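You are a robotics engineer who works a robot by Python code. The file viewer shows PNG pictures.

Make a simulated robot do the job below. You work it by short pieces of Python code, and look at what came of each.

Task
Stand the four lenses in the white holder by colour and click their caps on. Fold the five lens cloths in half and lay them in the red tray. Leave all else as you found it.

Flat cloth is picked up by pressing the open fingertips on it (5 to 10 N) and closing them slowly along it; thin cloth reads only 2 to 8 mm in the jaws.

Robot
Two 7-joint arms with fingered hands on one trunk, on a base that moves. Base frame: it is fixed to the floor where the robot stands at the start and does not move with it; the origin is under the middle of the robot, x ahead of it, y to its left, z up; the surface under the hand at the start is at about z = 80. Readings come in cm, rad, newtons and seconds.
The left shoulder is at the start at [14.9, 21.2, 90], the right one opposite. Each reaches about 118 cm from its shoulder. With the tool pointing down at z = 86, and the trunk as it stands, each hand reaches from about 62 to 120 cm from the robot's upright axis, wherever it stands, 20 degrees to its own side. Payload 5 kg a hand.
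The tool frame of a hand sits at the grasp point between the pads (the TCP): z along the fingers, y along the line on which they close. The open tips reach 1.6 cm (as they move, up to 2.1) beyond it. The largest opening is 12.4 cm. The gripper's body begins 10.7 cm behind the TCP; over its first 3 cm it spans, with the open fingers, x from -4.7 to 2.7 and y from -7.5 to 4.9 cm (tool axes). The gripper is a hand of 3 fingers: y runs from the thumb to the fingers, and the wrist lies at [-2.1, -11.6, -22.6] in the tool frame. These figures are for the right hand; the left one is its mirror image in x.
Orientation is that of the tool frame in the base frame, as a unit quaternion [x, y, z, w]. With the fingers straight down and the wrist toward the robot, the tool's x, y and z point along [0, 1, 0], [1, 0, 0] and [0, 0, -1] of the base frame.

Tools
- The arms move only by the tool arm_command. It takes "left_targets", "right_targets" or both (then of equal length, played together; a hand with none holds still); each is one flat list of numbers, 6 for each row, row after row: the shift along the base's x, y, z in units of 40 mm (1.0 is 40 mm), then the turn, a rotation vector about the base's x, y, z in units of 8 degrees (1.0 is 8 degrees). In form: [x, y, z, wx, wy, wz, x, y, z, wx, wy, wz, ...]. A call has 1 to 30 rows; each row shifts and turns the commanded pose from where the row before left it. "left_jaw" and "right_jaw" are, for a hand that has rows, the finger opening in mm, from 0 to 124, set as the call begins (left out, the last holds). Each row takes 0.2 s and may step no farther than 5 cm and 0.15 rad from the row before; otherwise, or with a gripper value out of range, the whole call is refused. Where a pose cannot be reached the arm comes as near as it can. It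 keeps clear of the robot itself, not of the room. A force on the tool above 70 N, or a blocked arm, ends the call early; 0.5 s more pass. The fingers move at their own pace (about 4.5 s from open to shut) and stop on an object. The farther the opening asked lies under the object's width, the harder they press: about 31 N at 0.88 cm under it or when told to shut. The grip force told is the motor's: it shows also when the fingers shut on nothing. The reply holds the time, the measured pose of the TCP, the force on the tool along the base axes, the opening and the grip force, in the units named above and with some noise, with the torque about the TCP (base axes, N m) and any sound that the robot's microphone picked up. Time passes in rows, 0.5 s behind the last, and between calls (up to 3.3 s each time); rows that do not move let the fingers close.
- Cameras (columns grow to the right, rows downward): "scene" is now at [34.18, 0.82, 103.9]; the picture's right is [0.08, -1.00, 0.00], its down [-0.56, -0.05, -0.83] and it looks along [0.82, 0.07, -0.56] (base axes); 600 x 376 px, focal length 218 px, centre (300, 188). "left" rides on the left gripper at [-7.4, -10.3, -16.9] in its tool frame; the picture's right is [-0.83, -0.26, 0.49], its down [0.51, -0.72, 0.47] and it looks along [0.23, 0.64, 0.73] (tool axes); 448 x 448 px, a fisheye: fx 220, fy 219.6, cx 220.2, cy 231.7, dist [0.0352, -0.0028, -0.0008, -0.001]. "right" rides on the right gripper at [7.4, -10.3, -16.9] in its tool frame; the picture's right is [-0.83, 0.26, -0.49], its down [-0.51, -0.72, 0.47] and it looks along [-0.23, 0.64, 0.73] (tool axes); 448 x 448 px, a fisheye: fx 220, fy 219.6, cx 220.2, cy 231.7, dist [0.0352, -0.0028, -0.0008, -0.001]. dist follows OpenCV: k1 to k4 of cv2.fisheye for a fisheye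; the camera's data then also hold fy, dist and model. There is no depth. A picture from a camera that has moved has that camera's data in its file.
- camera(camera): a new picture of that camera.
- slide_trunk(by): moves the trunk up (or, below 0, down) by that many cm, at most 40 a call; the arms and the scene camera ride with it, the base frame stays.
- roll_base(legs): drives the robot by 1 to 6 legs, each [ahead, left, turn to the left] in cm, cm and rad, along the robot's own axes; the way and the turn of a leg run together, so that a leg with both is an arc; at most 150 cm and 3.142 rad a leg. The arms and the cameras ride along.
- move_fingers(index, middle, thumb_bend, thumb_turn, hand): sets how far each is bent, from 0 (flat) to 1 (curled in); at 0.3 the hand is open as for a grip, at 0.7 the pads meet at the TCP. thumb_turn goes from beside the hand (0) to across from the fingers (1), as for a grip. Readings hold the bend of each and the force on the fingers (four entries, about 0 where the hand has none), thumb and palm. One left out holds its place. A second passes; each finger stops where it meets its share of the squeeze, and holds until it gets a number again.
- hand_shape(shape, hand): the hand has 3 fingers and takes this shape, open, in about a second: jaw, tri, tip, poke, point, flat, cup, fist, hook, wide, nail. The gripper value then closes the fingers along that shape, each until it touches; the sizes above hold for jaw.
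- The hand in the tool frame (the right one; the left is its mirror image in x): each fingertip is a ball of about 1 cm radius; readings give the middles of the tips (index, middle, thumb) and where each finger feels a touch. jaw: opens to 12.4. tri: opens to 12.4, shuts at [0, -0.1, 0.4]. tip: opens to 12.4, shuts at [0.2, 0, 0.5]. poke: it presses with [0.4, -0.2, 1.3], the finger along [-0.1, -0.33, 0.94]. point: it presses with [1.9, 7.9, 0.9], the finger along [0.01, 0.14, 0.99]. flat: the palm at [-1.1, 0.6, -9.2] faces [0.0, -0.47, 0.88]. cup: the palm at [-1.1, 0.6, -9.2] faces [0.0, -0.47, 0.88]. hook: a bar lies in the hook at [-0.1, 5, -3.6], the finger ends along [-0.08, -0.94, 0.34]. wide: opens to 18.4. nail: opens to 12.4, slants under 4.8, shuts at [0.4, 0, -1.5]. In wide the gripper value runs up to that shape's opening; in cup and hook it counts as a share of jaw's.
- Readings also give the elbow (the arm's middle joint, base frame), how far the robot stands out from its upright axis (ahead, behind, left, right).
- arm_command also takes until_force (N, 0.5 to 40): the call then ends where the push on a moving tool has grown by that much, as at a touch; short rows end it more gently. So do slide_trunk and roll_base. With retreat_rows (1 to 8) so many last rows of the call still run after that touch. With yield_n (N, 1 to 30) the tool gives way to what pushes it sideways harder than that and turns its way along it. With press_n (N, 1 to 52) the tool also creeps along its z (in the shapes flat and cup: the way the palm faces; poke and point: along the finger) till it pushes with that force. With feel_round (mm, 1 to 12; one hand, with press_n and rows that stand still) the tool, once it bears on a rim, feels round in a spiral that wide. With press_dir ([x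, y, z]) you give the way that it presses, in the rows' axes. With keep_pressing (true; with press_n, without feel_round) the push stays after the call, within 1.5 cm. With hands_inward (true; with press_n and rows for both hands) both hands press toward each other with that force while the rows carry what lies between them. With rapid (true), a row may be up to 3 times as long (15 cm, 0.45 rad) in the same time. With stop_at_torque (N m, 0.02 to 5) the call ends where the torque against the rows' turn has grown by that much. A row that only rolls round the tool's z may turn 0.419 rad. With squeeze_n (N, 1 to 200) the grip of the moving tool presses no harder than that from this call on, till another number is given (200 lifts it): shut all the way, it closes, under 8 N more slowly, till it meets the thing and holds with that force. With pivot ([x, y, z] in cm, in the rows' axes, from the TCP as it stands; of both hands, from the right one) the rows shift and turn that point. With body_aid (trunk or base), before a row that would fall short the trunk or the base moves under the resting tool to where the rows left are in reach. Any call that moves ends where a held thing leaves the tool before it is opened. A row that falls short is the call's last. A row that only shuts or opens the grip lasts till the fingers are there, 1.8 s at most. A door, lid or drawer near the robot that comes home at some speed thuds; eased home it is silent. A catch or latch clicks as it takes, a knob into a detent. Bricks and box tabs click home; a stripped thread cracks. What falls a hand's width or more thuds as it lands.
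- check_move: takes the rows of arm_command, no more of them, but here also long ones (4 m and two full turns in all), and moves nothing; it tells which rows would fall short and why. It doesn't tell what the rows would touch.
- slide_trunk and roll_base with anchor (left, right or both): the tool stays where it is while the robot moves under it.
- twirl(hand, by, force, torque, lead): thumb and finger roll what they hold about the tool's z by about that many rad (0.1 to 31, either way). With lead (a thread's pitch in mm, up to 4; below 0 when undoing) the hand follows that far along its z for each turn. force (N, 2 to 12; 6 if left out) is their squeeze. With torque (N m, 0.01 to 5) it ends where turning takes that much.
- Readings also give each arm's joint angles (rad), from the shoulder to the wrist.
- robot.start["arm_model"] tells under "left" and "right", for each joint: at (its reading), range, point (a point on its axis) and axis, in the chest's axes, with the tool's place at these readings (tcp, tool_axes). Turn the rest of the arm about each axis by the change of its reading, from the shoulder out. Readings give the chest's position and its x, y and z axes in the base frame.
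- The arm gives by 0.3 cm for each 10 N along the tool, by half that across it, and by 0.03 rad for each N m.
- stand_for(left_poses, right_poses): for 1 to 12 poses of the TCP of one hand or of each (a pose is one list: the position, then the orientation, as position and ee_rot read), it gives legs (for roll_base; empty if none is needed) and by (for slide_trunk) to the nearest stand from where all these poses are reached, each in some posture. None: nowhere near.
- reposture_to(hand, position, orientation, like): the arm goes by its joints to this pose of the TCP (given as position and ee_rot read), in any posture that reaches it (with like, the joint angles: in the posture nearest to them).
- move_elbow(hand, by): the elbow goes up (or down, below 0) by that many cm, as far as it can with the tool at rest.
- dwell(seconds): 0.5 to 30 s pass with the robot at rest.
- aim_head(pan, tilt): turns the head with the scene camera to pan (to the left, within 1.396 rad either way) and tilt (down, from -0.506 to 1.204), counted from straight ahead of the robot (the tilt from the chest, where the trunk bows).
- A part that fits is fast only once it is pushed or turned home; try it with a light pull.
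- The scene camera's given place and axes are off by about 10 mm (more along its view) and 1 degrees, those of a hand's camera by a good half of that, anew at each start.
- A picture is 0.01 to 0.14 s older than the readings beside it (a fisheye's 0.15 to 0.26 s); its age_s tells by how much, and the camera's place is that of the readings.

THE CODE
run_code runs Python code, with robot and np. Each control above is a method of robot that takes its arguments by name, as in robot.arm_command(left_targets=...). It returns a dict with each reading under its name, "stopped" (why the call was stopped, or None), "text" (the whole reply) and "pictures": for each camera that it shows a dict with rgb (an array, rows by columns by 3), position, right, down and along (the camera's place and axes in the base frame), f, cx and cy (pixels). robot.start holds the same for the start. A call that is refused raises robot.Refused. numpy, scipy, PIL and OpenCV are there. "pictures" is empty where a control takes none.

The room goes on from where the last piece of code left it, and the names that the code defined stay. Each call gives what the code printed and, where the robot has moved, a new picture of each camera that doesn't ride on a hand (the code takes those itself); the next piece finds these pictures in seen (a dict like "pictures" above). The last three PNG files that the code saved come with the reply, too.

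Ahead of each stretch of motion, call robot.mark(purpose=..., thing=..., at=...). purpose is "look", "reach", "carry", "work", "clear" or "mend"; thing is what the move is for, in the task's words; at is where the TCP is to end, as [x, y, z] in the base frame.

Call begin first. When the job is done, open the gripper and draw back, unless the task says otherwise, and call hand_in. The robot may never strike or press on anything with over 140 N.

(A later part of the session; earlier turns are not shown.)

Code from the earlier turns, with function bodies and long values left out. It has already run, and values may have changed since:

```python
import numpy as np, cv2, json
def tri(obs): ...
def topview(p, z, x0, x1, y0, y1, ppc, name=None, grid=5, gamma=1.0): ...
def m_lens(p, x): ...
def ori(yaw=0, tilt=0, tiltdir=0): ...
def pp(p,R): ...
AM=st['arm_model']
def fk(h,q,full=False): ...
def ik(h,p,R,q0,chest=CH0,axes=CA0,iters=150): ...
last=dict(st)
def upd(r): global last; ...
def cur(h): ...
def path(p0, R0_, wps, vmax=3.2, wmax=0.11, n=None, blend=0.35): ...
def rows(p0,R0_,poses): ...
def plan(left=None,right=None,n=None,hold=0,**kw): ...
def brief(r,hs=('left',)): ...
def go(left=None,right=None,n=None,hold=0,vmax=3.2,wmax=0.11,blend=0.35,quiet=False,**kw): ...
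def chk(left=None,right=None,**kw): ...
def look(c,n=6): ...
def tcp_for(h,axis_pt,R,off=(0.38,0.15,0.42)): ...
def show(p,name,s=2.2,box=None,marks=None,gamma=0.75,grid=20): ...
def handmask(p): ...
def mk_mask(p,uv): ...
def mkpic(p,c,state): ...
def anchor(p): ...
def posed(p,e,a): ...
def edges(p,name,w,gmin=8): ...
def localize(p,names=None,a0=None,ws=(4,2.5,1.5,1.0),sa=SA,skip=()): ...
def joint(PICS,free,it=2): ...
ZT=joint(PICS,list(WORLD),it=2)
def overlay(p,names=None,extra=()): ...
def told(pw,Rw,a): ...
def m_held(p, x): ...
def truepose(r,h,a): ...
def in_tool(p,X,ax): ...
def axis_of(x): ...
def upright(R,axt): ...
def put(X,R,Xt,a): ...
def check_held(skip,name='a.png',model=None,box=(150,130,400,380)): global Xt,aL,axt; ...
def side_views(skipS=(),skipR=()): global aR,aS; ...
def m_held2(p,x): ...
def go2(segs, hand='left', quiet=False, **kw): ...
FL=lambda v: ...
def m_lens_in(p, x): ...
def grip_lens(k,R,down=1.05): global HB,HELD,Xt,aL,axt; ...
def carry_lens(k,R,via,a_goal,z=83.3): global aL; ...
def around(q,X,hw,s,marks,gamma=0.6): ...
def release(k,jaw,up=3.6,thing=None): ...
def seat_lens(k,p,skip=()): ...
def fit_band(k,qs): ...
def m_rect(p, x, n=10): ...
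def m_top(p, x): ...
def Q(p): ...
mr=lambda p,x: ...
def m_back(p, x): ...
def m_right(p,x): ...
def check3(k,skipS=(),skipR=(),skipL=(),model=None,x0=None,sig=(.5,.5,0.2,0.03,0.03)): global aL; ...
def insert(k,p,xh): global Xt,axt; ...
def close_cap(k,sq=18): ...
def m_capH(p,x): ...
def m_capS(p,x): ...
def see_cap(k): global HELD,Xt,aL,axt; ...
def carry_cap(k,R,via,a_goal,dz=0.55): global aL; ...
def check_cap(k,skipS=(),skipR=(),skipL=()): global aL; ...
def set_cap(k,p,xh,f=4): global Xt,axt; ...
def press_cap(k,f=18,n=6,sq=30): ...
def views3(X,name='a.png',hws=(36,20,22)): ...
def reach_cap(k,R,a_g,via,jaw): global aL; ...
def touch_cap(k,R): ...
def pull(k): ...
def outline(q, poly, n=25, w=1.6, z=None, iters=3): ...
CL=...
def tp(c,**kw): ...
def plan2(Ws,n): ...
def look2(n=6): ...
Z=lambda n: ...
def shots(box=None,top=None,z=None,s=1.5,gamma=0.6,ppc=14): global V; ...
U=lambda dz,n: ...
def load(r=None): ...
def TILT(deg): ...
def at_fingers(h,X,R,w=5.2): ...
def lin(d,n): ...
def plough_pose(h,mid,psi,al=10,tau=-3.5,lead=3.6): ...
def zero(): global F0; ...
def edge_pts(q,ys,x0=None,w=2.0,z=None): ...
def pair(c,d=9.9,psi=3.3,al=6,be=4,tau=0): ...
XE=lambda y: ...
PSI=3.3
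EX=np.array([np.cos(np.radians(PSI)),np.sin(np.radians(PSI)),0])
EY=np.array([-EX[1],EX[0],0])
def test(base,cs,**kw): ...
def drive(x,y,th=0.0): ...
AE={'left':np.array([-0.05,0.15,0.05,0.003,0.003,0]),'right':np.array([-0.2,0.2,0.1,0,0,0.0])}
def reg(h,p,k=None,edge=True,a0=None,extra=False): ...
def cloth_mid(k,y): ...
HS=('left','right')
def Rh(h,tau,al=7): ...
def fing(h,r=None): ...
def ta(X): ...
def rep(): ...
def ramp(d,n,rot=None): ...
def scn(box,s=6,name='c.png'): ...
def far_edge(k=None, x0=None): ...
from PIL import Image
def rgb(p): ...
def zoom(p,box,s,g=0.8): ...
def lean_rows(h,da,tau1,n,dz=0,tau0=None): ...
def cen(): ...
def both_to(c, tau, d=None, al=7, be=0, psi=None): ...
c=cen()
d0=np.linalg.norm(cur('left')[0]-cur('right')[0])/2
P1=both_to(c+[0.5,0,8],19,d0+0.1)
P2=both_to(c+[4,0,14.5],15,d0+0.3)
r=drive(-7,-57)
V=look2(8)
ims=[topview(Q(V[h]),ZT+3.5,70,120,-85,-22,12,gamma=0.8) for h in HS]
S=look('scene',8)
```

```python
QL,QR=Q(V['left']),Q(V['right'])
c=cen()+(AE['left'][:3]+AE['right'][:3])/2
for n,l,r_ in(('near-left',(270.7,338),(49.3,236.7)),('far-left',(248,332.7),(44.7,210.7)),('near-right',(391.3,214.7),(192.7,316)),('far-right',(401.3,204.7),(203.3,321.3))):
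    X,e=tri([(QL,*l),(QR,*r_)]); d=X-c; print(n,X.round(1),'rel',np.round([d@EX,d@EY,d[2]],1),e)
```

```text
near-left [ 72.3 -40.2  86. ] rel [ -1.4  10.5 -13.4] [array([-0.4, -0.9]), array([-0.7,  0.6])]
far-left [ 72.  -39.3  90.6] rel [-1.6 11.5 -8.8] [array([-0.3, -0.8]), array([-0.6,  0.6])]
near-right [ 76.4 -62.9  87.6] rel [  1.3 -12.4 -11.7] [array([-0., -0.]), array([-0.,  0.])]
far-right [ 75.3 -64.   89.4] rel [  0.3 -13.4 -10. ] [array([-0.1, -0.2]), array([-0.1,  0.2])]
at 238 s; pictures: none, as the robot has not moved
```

```python
ZF=80.4
d0=np.linalg.norm(cur('left')[0]-cur('right')[0])/2; print(d0)
def lay_pose(X0,yc,sl,hl,sr,hr,tau,d=None):
    # s: along EX from the touch-down line, h: TCP height over the tray floor (true); returns told poses
    d=d0 if d is None else d
    dd=np.sqrt(max(d*d-((sl-sr)/2)**2-((hl-hr)/2)**2,1))
    am=(AE['left'][:3]+AE['right'][:3])/2
    o={}
    for h,sg,s,hh in(('left',1,sl,hl),('right',-1,sr,hr)):
        p=np.array([X0,yc,ZF+hh])+s*EX+sg*dd*EY-np.array([am[0],am[1],AE[h][2]])
        o[h]=(p,Rh(h,tau))
    return o
def W(*Ps): return {h:[P[h] for P in Ps] for h in HS}
X0,YC=109.3,-61.8
Pa=lay_pose(X0,YC+4,-17,19,-17,18.5,13); Pb=lay_pose(X0,YC,0.5,14.6,0,12.9,12)
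P2=lay_pose(X0,YC,-3.8,9.8,-2.0,10.2,12); P3=lay_pose(X0,YC,1.0,9.0,0.3,10.0,12); P4=lay_pose(X0,YC,-7,2.6,-8.3,2.6,20)
chk(**W(Pa,Pb,P2,P3,P4),vmax=4)
```

```text
9.424368679121164
17 rows: every row is in reach
left fingertips at the last pose, as now bent (base frame): [[102.2, -53.6, 82.5], [102.2, -51.0, 82.8], [100.6, -52.6, 82.2]]
right fingertips at the last pose, as now bent (base frame): [[102.0, -70.5, 82.4], [102.5, -72.8, 82.6], [100.4, -71.5, 82.0]]
at 238 s; pictures: scene
```

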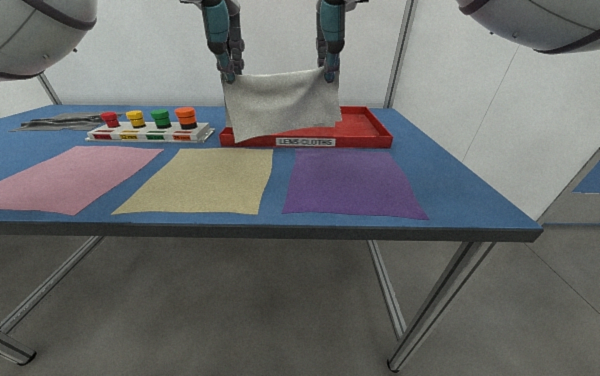

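```python
robot.mark(purpose='carry',thing='white lens cloth',at=[101.4,-62,83])
r=go(**W(Pa,Pb),vmax=3.0,hold=2)
shots(); scn((270,60,410,160),8)
```

```text
t 241.8 stopped: None
  left [108.9, -52.21, 94.86] F [0.1, -0.7, -0.4] T [-0.07, -0.04, -0.04] w 0.0 g 16.6 [0.0, 0.0, 0.0, 0.0, 0.0, 0.0] tips [[-1.01, 0.6, 0.56], [1.69, 0.51, 0.27], [-0.11, -1.14, 0.34]] q [2.506, 0.129, -1.108, 0.627, 0.909, -1.182, 0.394] el [54.91, -33.81, 98.6]
  right [109.6, -70.96, 92.84] F [-0.5, 1.5, 0.0] T [-0.05, -0.08, -0.06] w 0.57 g 16.2 [0.0, 0.0, 0.1, 0.1, 0.0, 0.0] tips [[0.78, 0.78, 0.45], [-1.62, 0.93, 0.29], [0.09, -0.97, 0.17]] q [2.517, 0.246, -1.241, 0.637, -1.963, 1.075, -2.943] el [53.91, -87.5, 98.61]
  >> left joints allow a turn about the tool's z of: [0.524, -0.698]
  >> right joints allow a turn about the tool's z of: [0.873, 0.0]
at 242 s; pictures: scene, a.png, c.png
```

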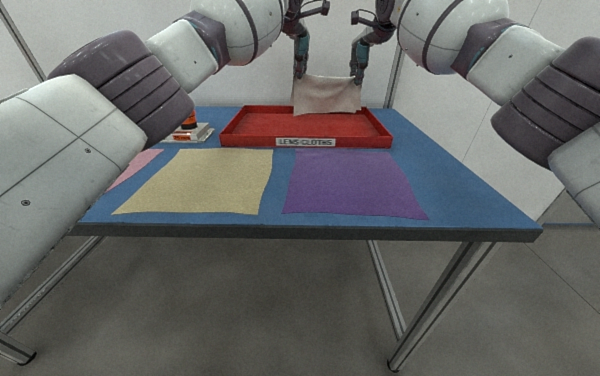

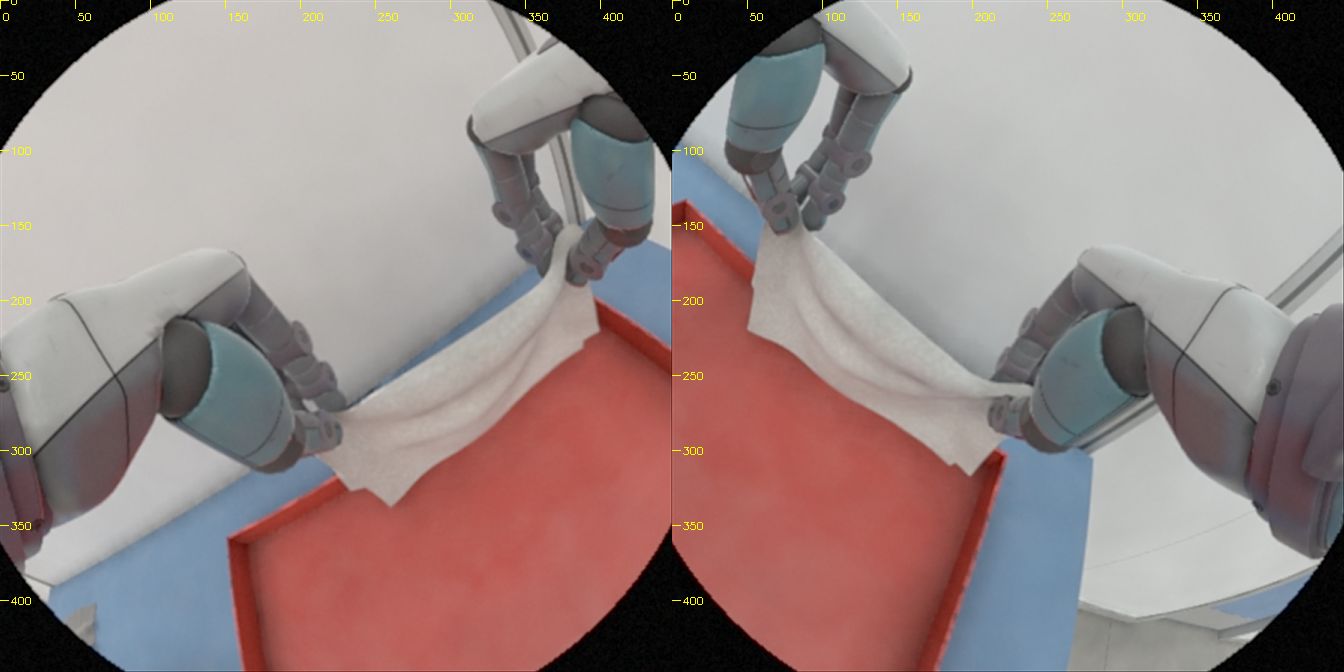

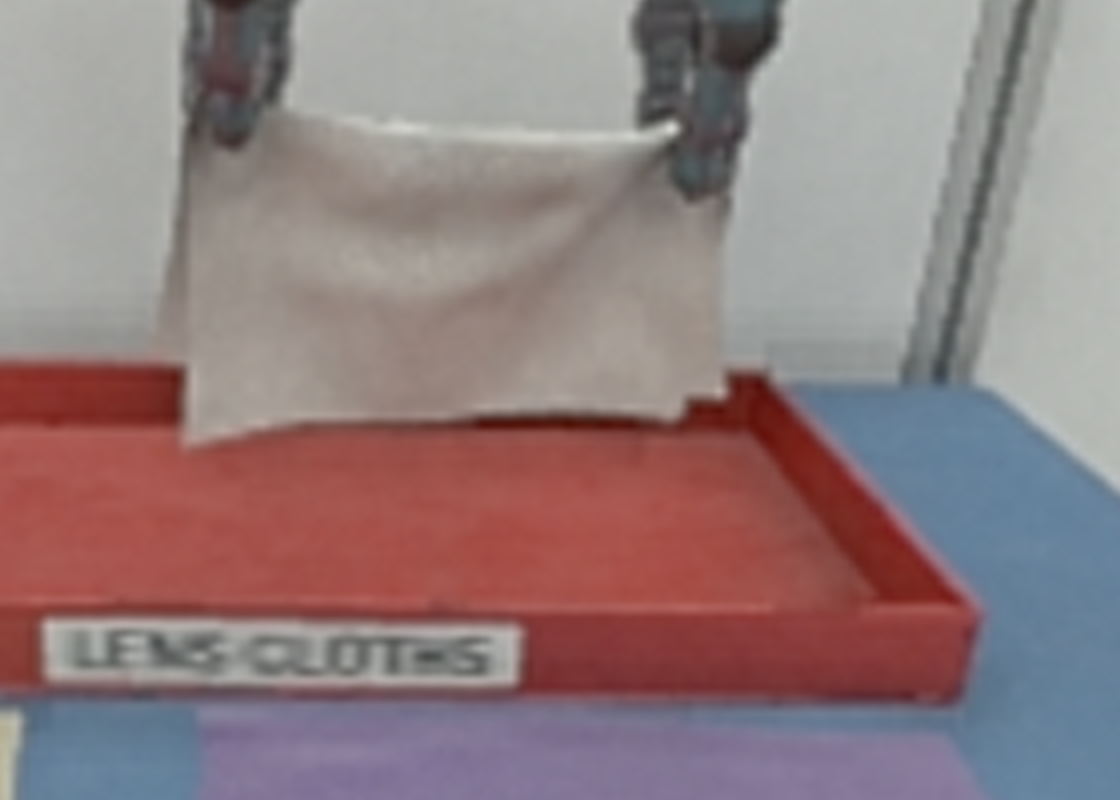

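```python
def corners(obs):
    QL,QR=Q(V['left']),Q(V['right']); c=cen()+(AE['left'][:3]+AE['right'][:3])/2
    for n,l,r_ in obs:
        # pixel positions in the joined picture a.png (scale 1.5)
        X,e=tri([(QL,l[0]/1.5,l[1]/1.5),(QR,(r_[0]-672)/1.5,r_[1]/1.5)]); d=X-c; print(n,X.round(1),'rel',np.round([d@EX,d@EY,d[2]],1),e)
corners([('near-left',(391,507),(748,330)),('far-left',(349,490),(751,285)),('near-right',(584,347),(950,466)),('far-right',(600,330),(970,476))])
zoom(V['left'],(190,170,420,360),5).save('a.png'); zoom(V['right'],(30,130,260,330),5).save('b.png')
```

```text
near-left [107.9 -50.   81.2] rel [ -1.   11.8 -12.9] [array([-0.1, -0.4]), array([-0.4,  0.2])]
far-left [109.8 -47.9  84.2] rel [ 1.1 13.9 -9.9] [array([0. , 0.1]), array([ 0.1, -0.1])]
near-right [109.7 -72.3  82.9] rel [ -0.5 -10.5 -11.2] [array([-0.2, -0.5]), array([-0.4,  0.3])]
far-right [109.2 -74.   84.2] rel [ -1.  -12.1 -10. ] [array([-0.1, -0.4]), array([-0.3,  0.3])]
at 242 s; pictures: a.png, b.png
```

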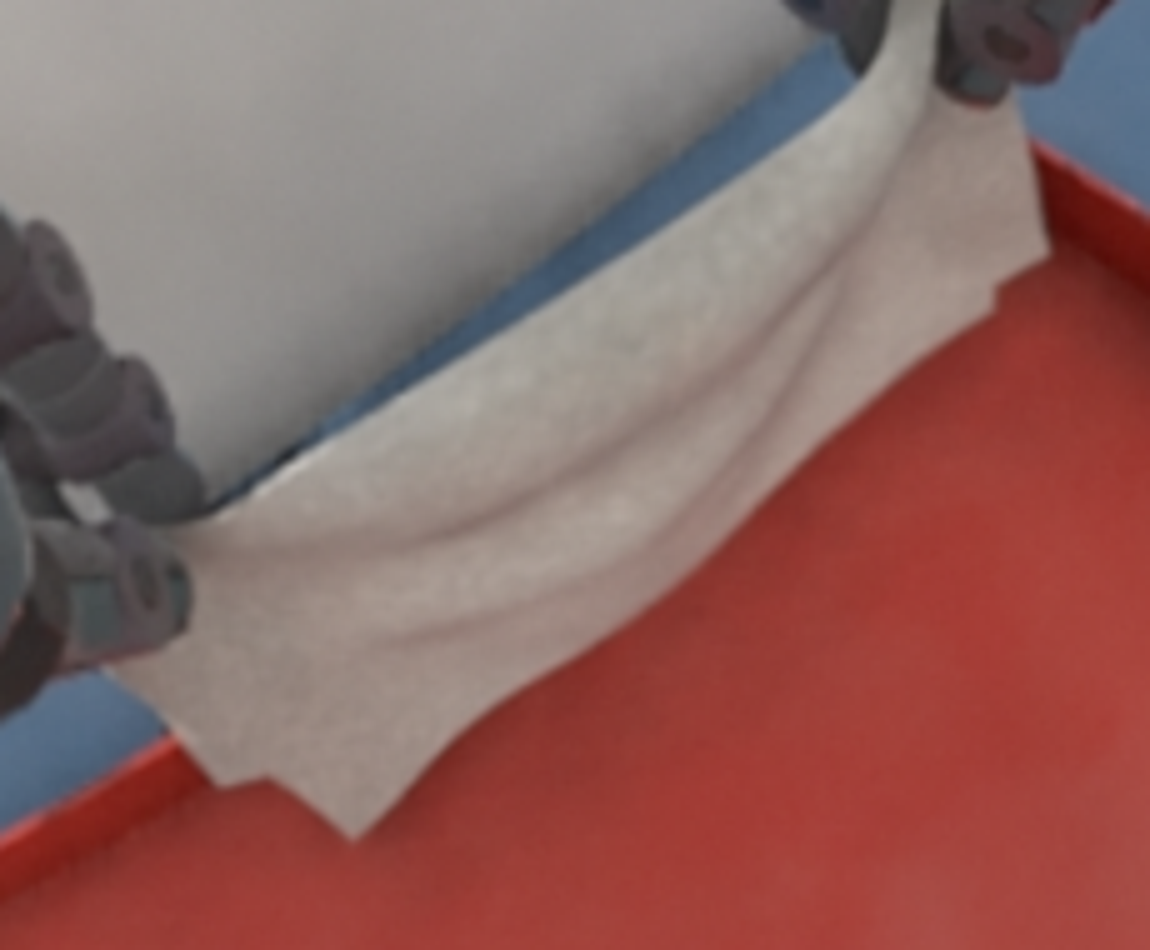

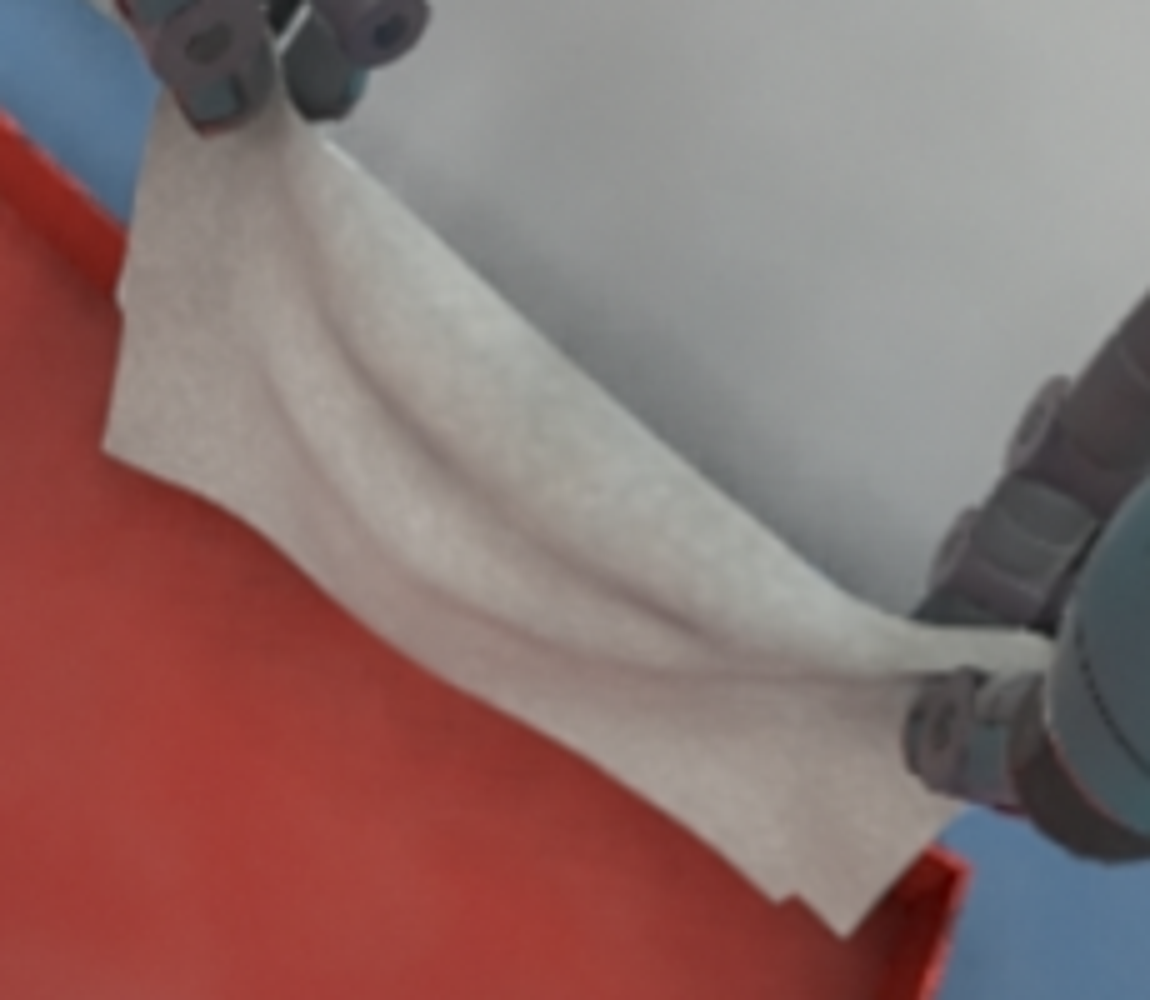

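```python
P1=lay_pose(X0,YC,0.2,13.2,0,12.6,12)
P2=lay_pose(X0,YC,-3.4,9.9,-0.8,11.9,12); P3=lay_pose(X0,YC-0.7,0.6,8.7,-0.5,10.5,12)
r=go(**W(P1,P2,P3),vmax=1.0,blend=0.25)
shots(); zoom(V['right'],(20,130,260,340),5).save('b.png'); scn((270,60,410,160),8)
```

```text
t 245.1 stopped: None
  left [109.17, -52.88, 89.0] F [-0.1, -0.8, 0.0] T [-0.08, -0.04, -0.03] w 0.0 g 16.0 [0.0, 0.0, 0.0, 0.0, 0.0, 0.0] tips [[-1.01, 0.6, 0.56], [1.69, 0.51, 0.27], [-0.11, -1.14, 0.34]] q [2.435, 0.162, -1.138, 0.717, 0.876, -1.154, 0.471] el [55.3, -32.3, 94.89]
  right [109.03, -71.57, 90.49] F [-0.5, 1.1, -0.4] T [0.0, -0.1, -0.02] w 0.57 g 16.3 [0.0, 0.1, 0.0, 0.1, 0.1, 0.0] tips [[0.78, 0.78, 0.45], [-1.62, 0.93, 0.29], [0.09, -0.97, 0.17]] q [2.485, 0.298, -1.257, 0.735, -1.986, 1.07, -2.882] el [53.72, -89.88, 96.8]
  >> left joints allow a turn about the tool's z of: [0.524, -0.698]
  >> right joints allow a turn about the tool's z of: [1.047, 0.0]
at 245 s; pictures: scene, a.png, b.png, c.png
```

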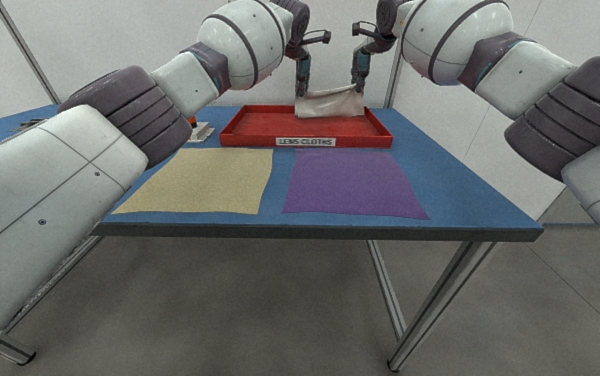

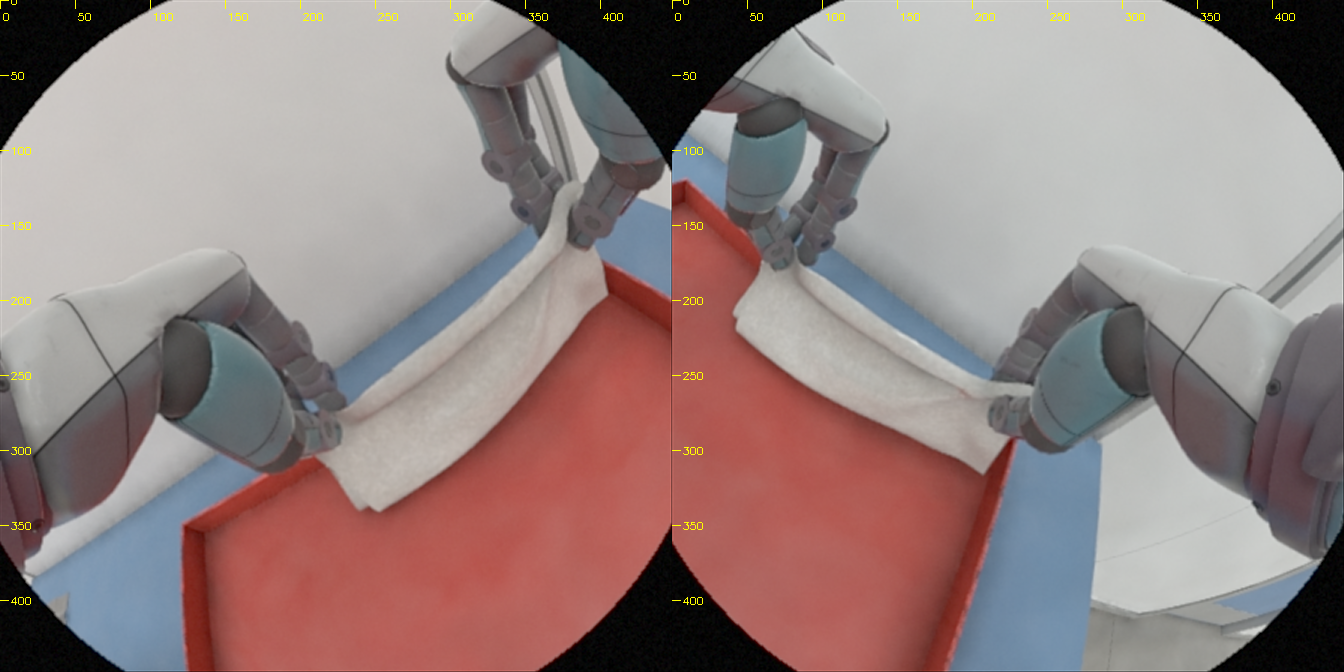

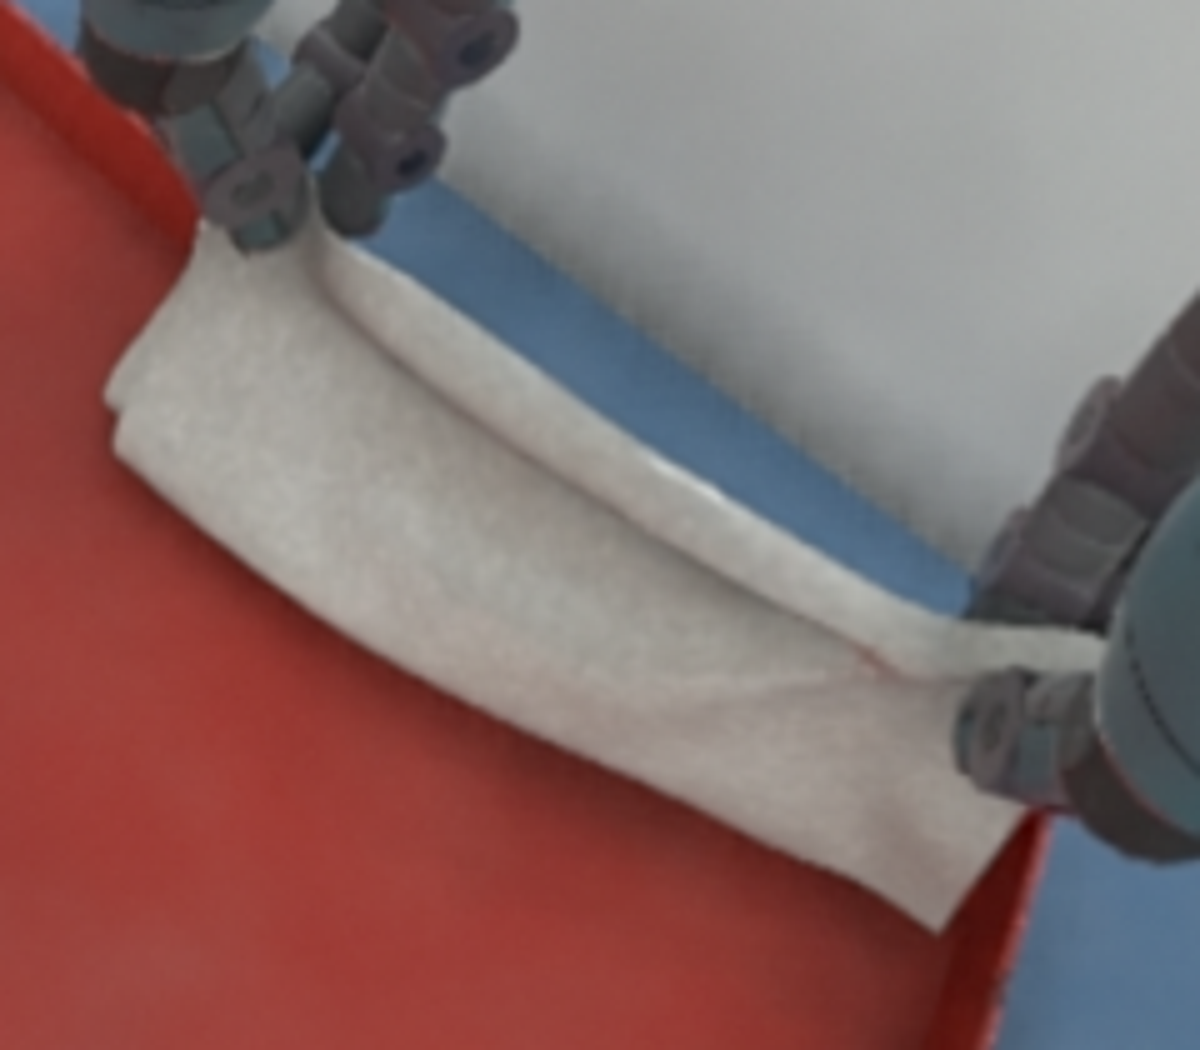

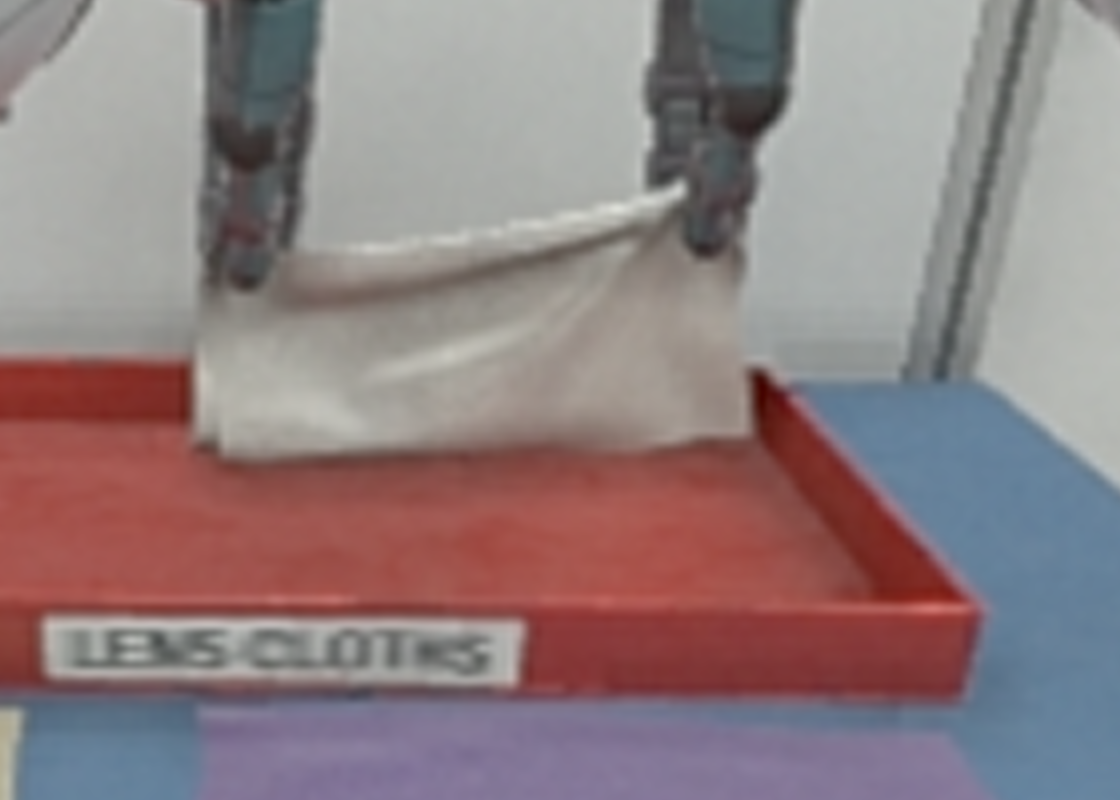

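```python
Pm=lay_pose(X0,YC-0.3,-4.0,6.0,-5.3,6.9,16); P4=lay_pose(X0,YC-0.1,-7.6,2.6,-9.0,2.6,21)
r=go(**W(Pm,P4),vmax=1.3)
shots(top=(88,116,-80,-42),z=ZF+0.4,ppc=16); scn((270,60,410,160),8)
```

```text
t 247.7 stopped: None
  left [100.92, -52.74, 82.84] F [0.2, -0.7, 0.1] T [-0.07, 0.03, -0.05] w 0.0 g 16.4 [0.0, 0.0, 0.0, 0.1, 0.0, 0.1] tips [[-1.01, 0.6, 0.56], [1.69, 0.51, 0.27], [-0.11, -1.14, 0.34]] q [2.264, 0.431, -1.192, 1.351, 0.649, -1.19, 0.826] el [52.6, -19.79, 86.99]
  right [100.62, -71.6, 82.52] F [-0.5, 1.5, -0.4] T [-0.02, -0.1, -0.06] w 0.57 g 15.9 [0.1, 0.0, 0.0, 0.0, 0.0, 0.1] tips [[0.78, 0.78, 0.45], [-1.62, 0.93, 0.29], [0.09, -0.97, 0.17]] q [2.332, 0.602, -1.314, 1.382, -2.267, 0.99, -2.463] el [48.81, -103.3, 89.69]
  >> left joints allow a turn about the tool's z of: [1.745, -1.92]
  >> right joints allow a turn about the tool's z of: [2.269, -0.349]
at 248 s; pictures: scene, a.png, b.png, c.png
```

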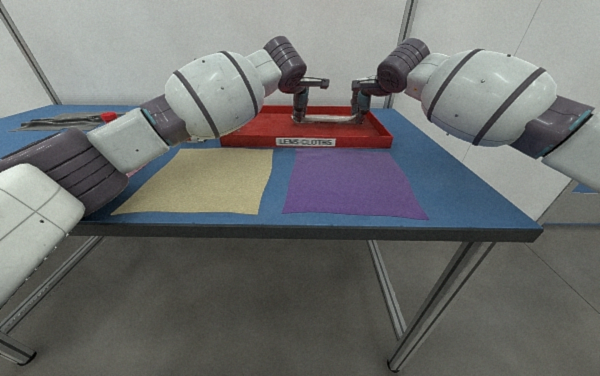

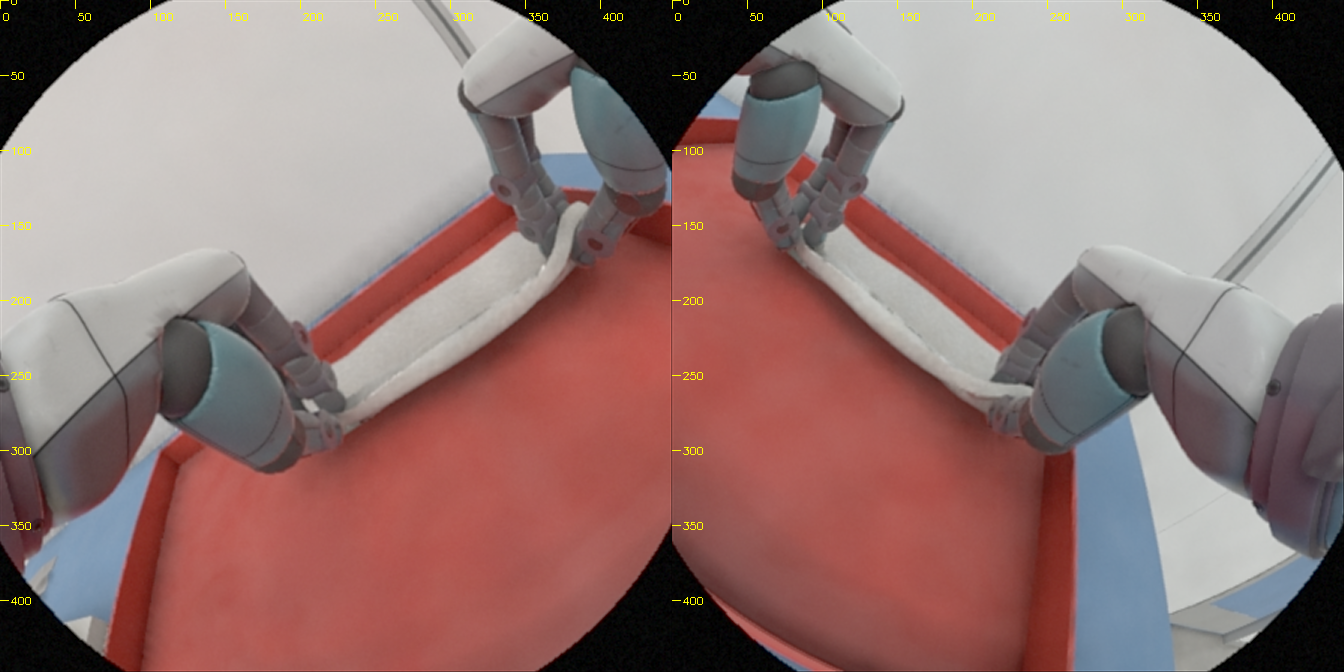

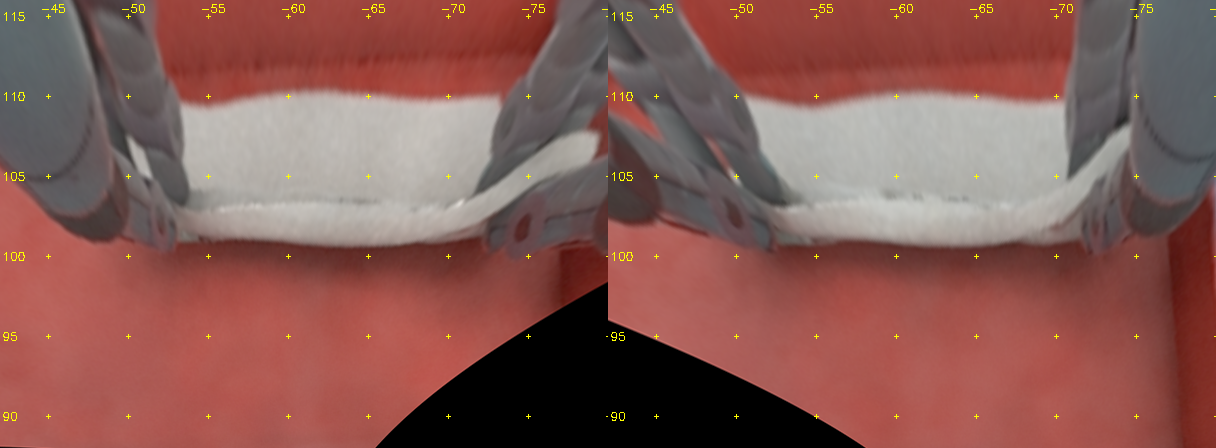

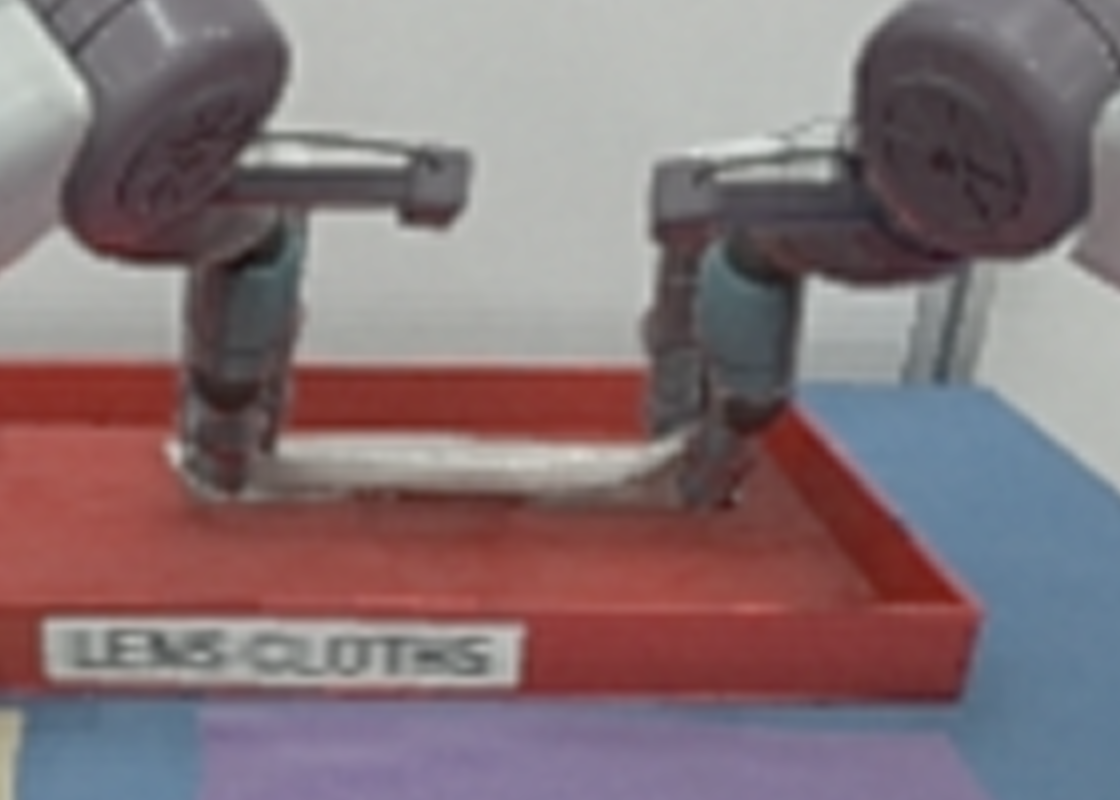

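```python
robot.mark(purpose='clear',thing='white lens cloth',at=[97,-62,83])
P5=lay_pose(X0,YC-0.1,-9.8,2.6,-11.0,2.6,8)
r=go(**W(P5),n=5,left_jaw=40,right_jaw=40)
shots(top=(88,116,-80,-42),z=ZF+0.4,ppc=16); scn((270,60,410,160),8)
```

```text
t 249.2 stopped: None
  left [98.75, -52.85, 82.79] F [0.1, 0.4, -0.5] T [-0.07, -0.06, -0.03] w 3.85 g 0.1 [0.0, 0.1, 0.1, 0.0, 0.1, 0.1] tips [[-0.78, 2.99, 0.53], [1.6, 3.03, 0.44], [-0.05, -3.15, 0.37]] q [2.314, 0.386, -1.171, 1.244, 0.867, -1.335, 0.724] el [53.39, -21.79, 89.2]
  right [98.61, -71.74, 82.5] F [0.1, 0.5, -0.2] T [-0.07, -0.01, -0.05] w 3.98 g 0.1 [0.0, 0.0, 0.0, 0.0, 0.0, 0.1] tips [[0.77, 3.02, 0.49], [-1.61, 3.09, 0.35], [-0.06, -3.15, 0.35]] q [2.382, 0.552, -1.307, 1.276, -2.049, 1.166, -2.583] el [49.91, -101.2, 91.81]
  >> left joints allow a turn about the tool's z of: [1.571, -1.571]
  >> right joints allow a turn about the tool's z of: [1.745, -0.175]
at 249 s; pictures: scene, a.png, b.png, c.png
```

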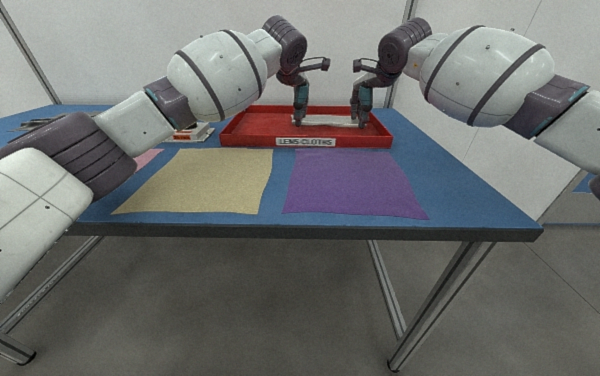

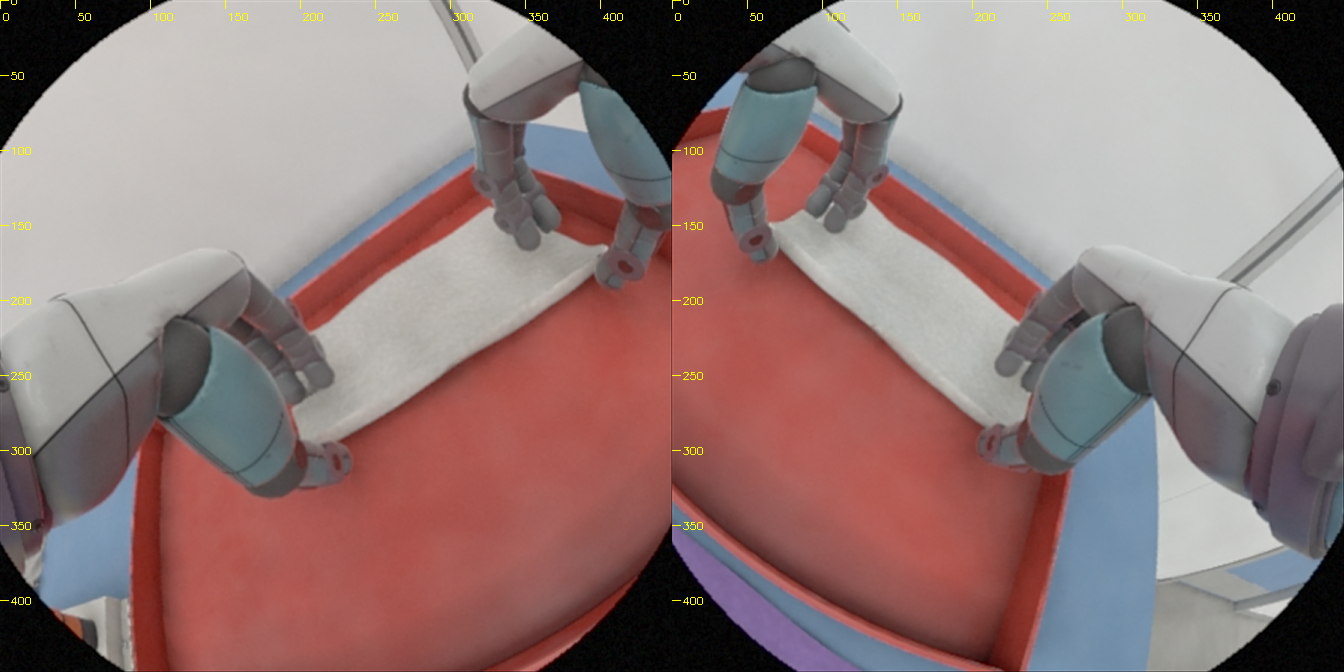

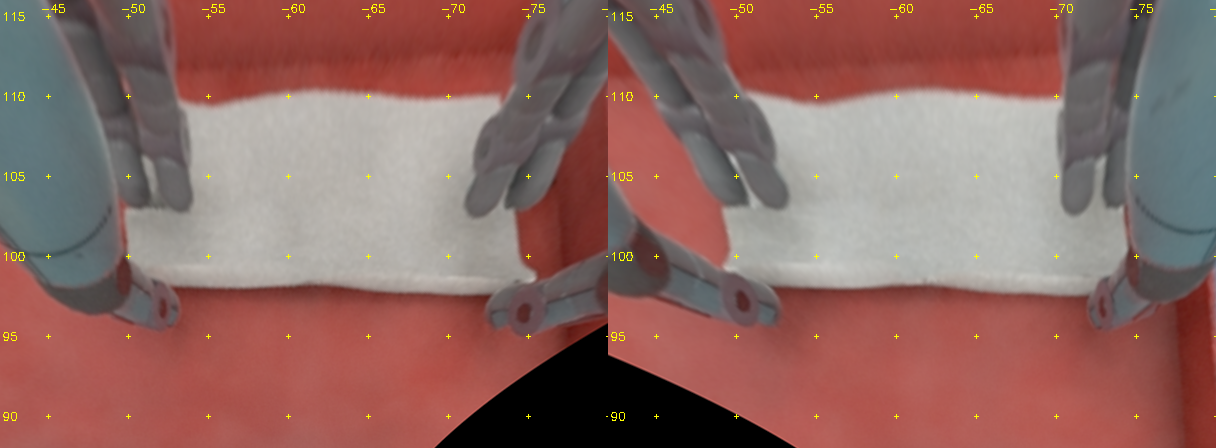

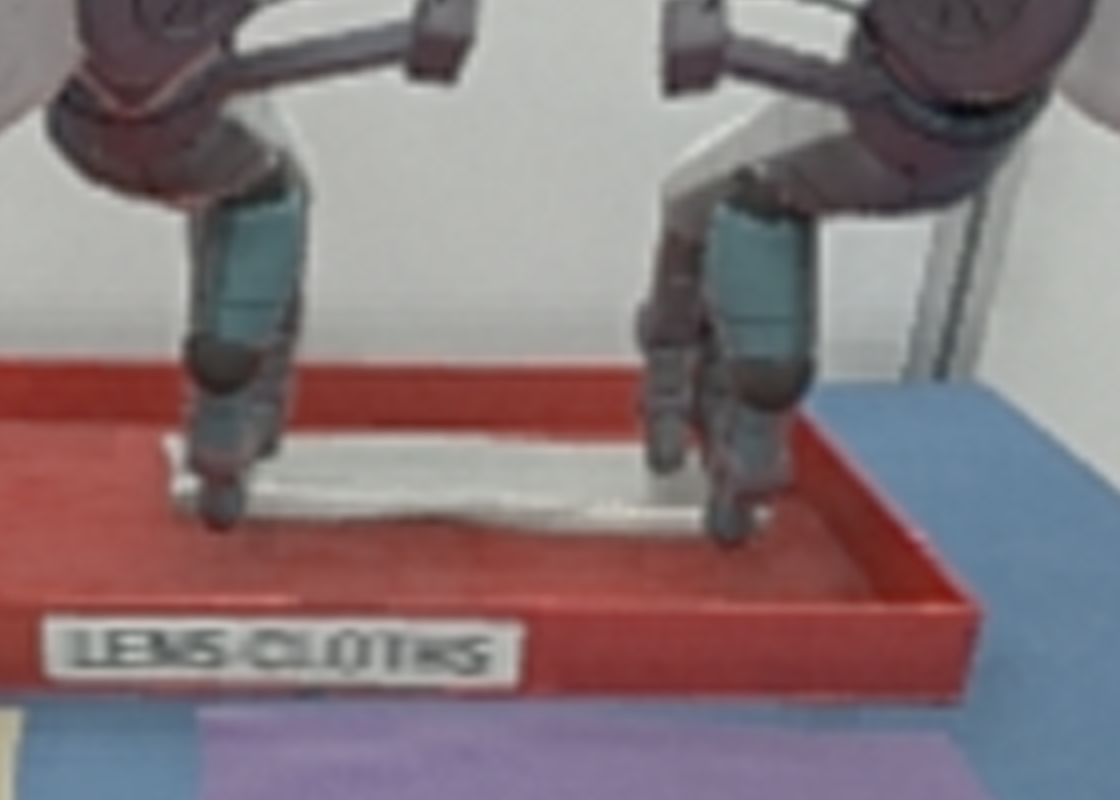

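```python
for k in CL: 
    C=np.array(CL[k]); print(k,C.round(1).tolist(),'sides',np.linalg.norm(C-np.roll(C,-1,0),axis=1).round(1),'a',[round(ta(c),1) for c in C])
last_keep=last
for base in ([-26,-57.5],[-26,-64],[-26,-71]):
    test(base,[([68,-64,88],0),([68,-64,81.5],0),([54,-64.6,81.5],0),([53.5,-64.6,80],30),([52,-64.6,81],30),([55,-64.6,99],15)],d=9.6,al=7,be=0)
print(AM['right']['range'],AM['left']['range'])
```

```text
grey [[104.2, 40.6], [106.0, 15.9], [80.2, 14.0], [78.8, 38.8]] sides [24.8 25.9 24.8 25.5] a [np.float64(57.9), np.float64(58.3), np.float64(32.4), np.float64(32.4)]
white [[74.3, 37.8], [76.0, 13.0], [50.0, 11.2], [48.1, 36.0]] sides [24.9 26.1 24.9 26.3] a [np.float64(27.9), np.float64(28.2), np.float64(2.1), np.float64(1.6)]
pink [[76.8, 7.2], [77.0, -17.6], [50.9, -17.7], [50.7, 7.2]] sides [24.8 26.1 24.9 26.1] a [np.float64(28.6), np.float64(27.4), np.float64(1.4), np.float64(2.5)]
yellow [[77.7, -21.6], [79.5, -46.4], [53.7, -48.2], [51.6, -23.5]] sides [24.8 25.9 24.8 26.1] a [np.float64(27.8), np.float64(28.2), np.float64(2.4), np.float64(1.7)]
purple [[80.4, -51.9], [80.5, -76.6], [54.7, -76.8], [54.4, -52.1]] sides [24.7 25.8 24.7 26. ] a [np.float64(28.8), np.float64(27.5), np.float64(1.7), np.float64(2.8)]
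base [-26, -57.5]
   [68, -64, 88] 0  | l [ 2.36  0.45 -1.12  1.51  1.01 -1.62  0.86] err 0.0 0.00 el [ 33. -19.  91.] | r [ 2.45  0.69 -1.27  1.52 -1.9   1.41 -2.51] err 0.0 0.00 el [  28. -106.   95.]
   [68, -64, 81.5] 0  | l [ 2.28  0.47 -1.15  1.57  0.96 -1.57  0.89] err 0.0 0.00 el [ 33. -17.  88.] | r [ 2.38  0.72 -1.3   1.57 -1.96  1.34 -2.47] err 0.0 0.00 el [  27. -108.   92.]
   [54, -64.6, 81.5] 0  | l [ 2.25  0.58 -1.12  1.96  1.   -1.74  1.13] err 0.0 0.00 el [ 31. -13.  87.] | r [ 2.37  0.91 -1.27  1.98 -1.94  1.44 -2.27] err 0.0 0.00 el [  21. -114.   91.]
   [53.5, -64.6, 80] 30  | l [ 2.18  0.66 -1.28  2.25  0.4  -1.64  1.29] err 0.0 0.00 el [ 28. -10.  84.] | r [ 2.21  1.06 -1.3   2.29 -2.6   1.2  -1.99] err 0.0 0.00 el [  15. -119.   87.]
   [52, -64.6, 81] 30  | l [ 2.2   0.66 -1.27  2.29  0.42 -1.68  1.3 ] err 0.0 0.00 el [ 28. -10.  85.] | r [ 2.23  1.07 -1.29  2.33 -2.57  1.22 -1.98] err 0.0 0.00 el [  15. -119.   88.]
   [55, -64.6, 99] 15  | l [ 2.46  0.54 -1.05  1.93  0.95 -1.78  1.07] err 0.0 0.00 el [ 31. -14.  96.] | r [ 2.56  0.89 -1.19  1.96 -1.96  1.46 -2.29] err 0.0 0.00 el [  21. -114.   98.]
base [-26, -64]
   [68, -64, 88] 0  | l [ 2.34  0.55 -1.1   1.55  1.04 -1.6   0.8 ] err 0.0 0.00 el [ 31. -20.  91.] | r [ 2.46  0.59 -1.28  1.51 -1.94  1.43 -2.43] err 0.0 0.00 el [  30. -109.   95.]
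   [68, -64, 81.5] 0  | l [ 2.26  0.58 -1.13  1.61  0.99 -1.54  0.83] err 0.0 0.00 el [ 31. -19.  87.] | r [ 2.39  0.62 -1.31  1.56 -1.99  1.37 -2.39] err 0.0 0.00 el [  30. -110.   92.]
   [54, -64.6, 81.5] 0  | l [ 2.23  0.71 -1.09  2.    1.04 -1.69  1.06] err 0.0 0.00 el [ 27. -14.  87.] | r [ 2.38  0.79 -1.29  1.97 -1.98  1.48 -2.17] err 0.0 0.00 el [  25. -117.   92.]
   [53.5, -64.6, 80] 30  | l [ 2.13  0.81 -1.21  2.3   0.43 -1.55  1.23] err 0.0 0.00 el [ 24. -11.  83.] | r [ 2.26  0.91 -1.35  2.28 -2.64  1.32 -1.91] err 0.0 0.00 el [  21. -121.   87.]
   [52, -64.6, 81] 30  | l [ 2.14  0.81 -1.2   2.34  0.45 -1.59  1.23] err 0.0 0.00 el [ 24. -10.  84.] | r [ 2.27  0.92 -1.34  2.32 -2.62  1.35 -1.91] err 0.0 0.00 el [  20. -121.   88.]
   [55, -64.6, 99] 15  | l [ 2.44  0.67 -1.02  1.97  1.   -1.74  1.01] err 0.0 0.00 el [ 28. -16.  95.] | r [ 2.58  0.77 -1.21  1.95 -2.    1.51 -2.2 ] err 0.0 0.00 el [  24. -116.   99.]
base [-26, -71]
   [68, -64, 88] 0  | l [ 2.33  0.66 -1.08  1.57  1.08 -1.58  0.72] err 0.0 0.00 el [ 29. -23.  90.] | r [ 2.47  0.48 -1.3   1.47 -1.97  1.45 -2.36] err 0.0 0.00 el [  33. -111.   96.]
   [68, -64, 81.5] 0  | l [ 2.25  0.69 -1.1   1.62  1.03 -1.51  0.75] err 0.0 0.00 el [ 28. -22.  87.] | r [ 2.4   0.51 -1.33  1.52 -2.02  1.39 -2.32] err 0.0 0.00 el [  32. -112.   93.]
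   [54, -64.6, 81.5] 0  | l [ 2.21  0.84 -1.06  2.02  1.09 -1.63  0.97] err 0.0 0.00 el [ 23. -16.  87.] | r [ 2.4   0.65 -1.31  1.94 -2.01  1.52 -2.08] err 0.0 0.00 el [  29. -119.   92.]
   [53.5, -64.6, 80] 30  | l [ 2.06  0.97 -1.13  2.33  0.47 -1.43  1.16] err 0.0 0.00 el [ 18. -12.  83.] | r [ 2.31  0.75 -1.41  2.24 -2.67  1.42 -1.83] err 0.0 0.00 el [  26. -122.   89.]
   [52, -64.6, 81] 30  | l [ 2.08  0.98 -1.12  2.36  0.5  -1.46  1.17] err 0.0 0.00 el [ 17. -12.  83.] | r [ 2.32  0.76 -1.4   2.28 -2.65  1.45 -1.83] err 0.0 0.00 el [  26. -122.   89.]
   [55, -64.6, 99] 15  | l [ 2.42  0.8  -0.99  1.99  1.04 -1.68  0.92] err 0.0 0.00 el [ 24. -18.  94.] | r [ 2.6   0.64 -1.23  1.91 -2.04  1.55 -2.11] err 0.0 0.00 el [  28. -118.  101.]
[[-1.15192, 2.96706], [-0.40143, 2.56563], [-2.56563, 2.56563], [0.03491, 2.51327], [-2.86234, 2.86234], [-2.00713, 2.00713], [-3.00197, 3.00197]] [[-1.15192, 2.96706], [-0.40143, 2.56563], [-2.56563, 2.56563], [0.03491, 2.51327], [-2.86234, 2.86234], [-2.00713, 2.00713], [-3.00197, 3.00197]]
at 249 s; pictures: none, as the robot has not moved
```

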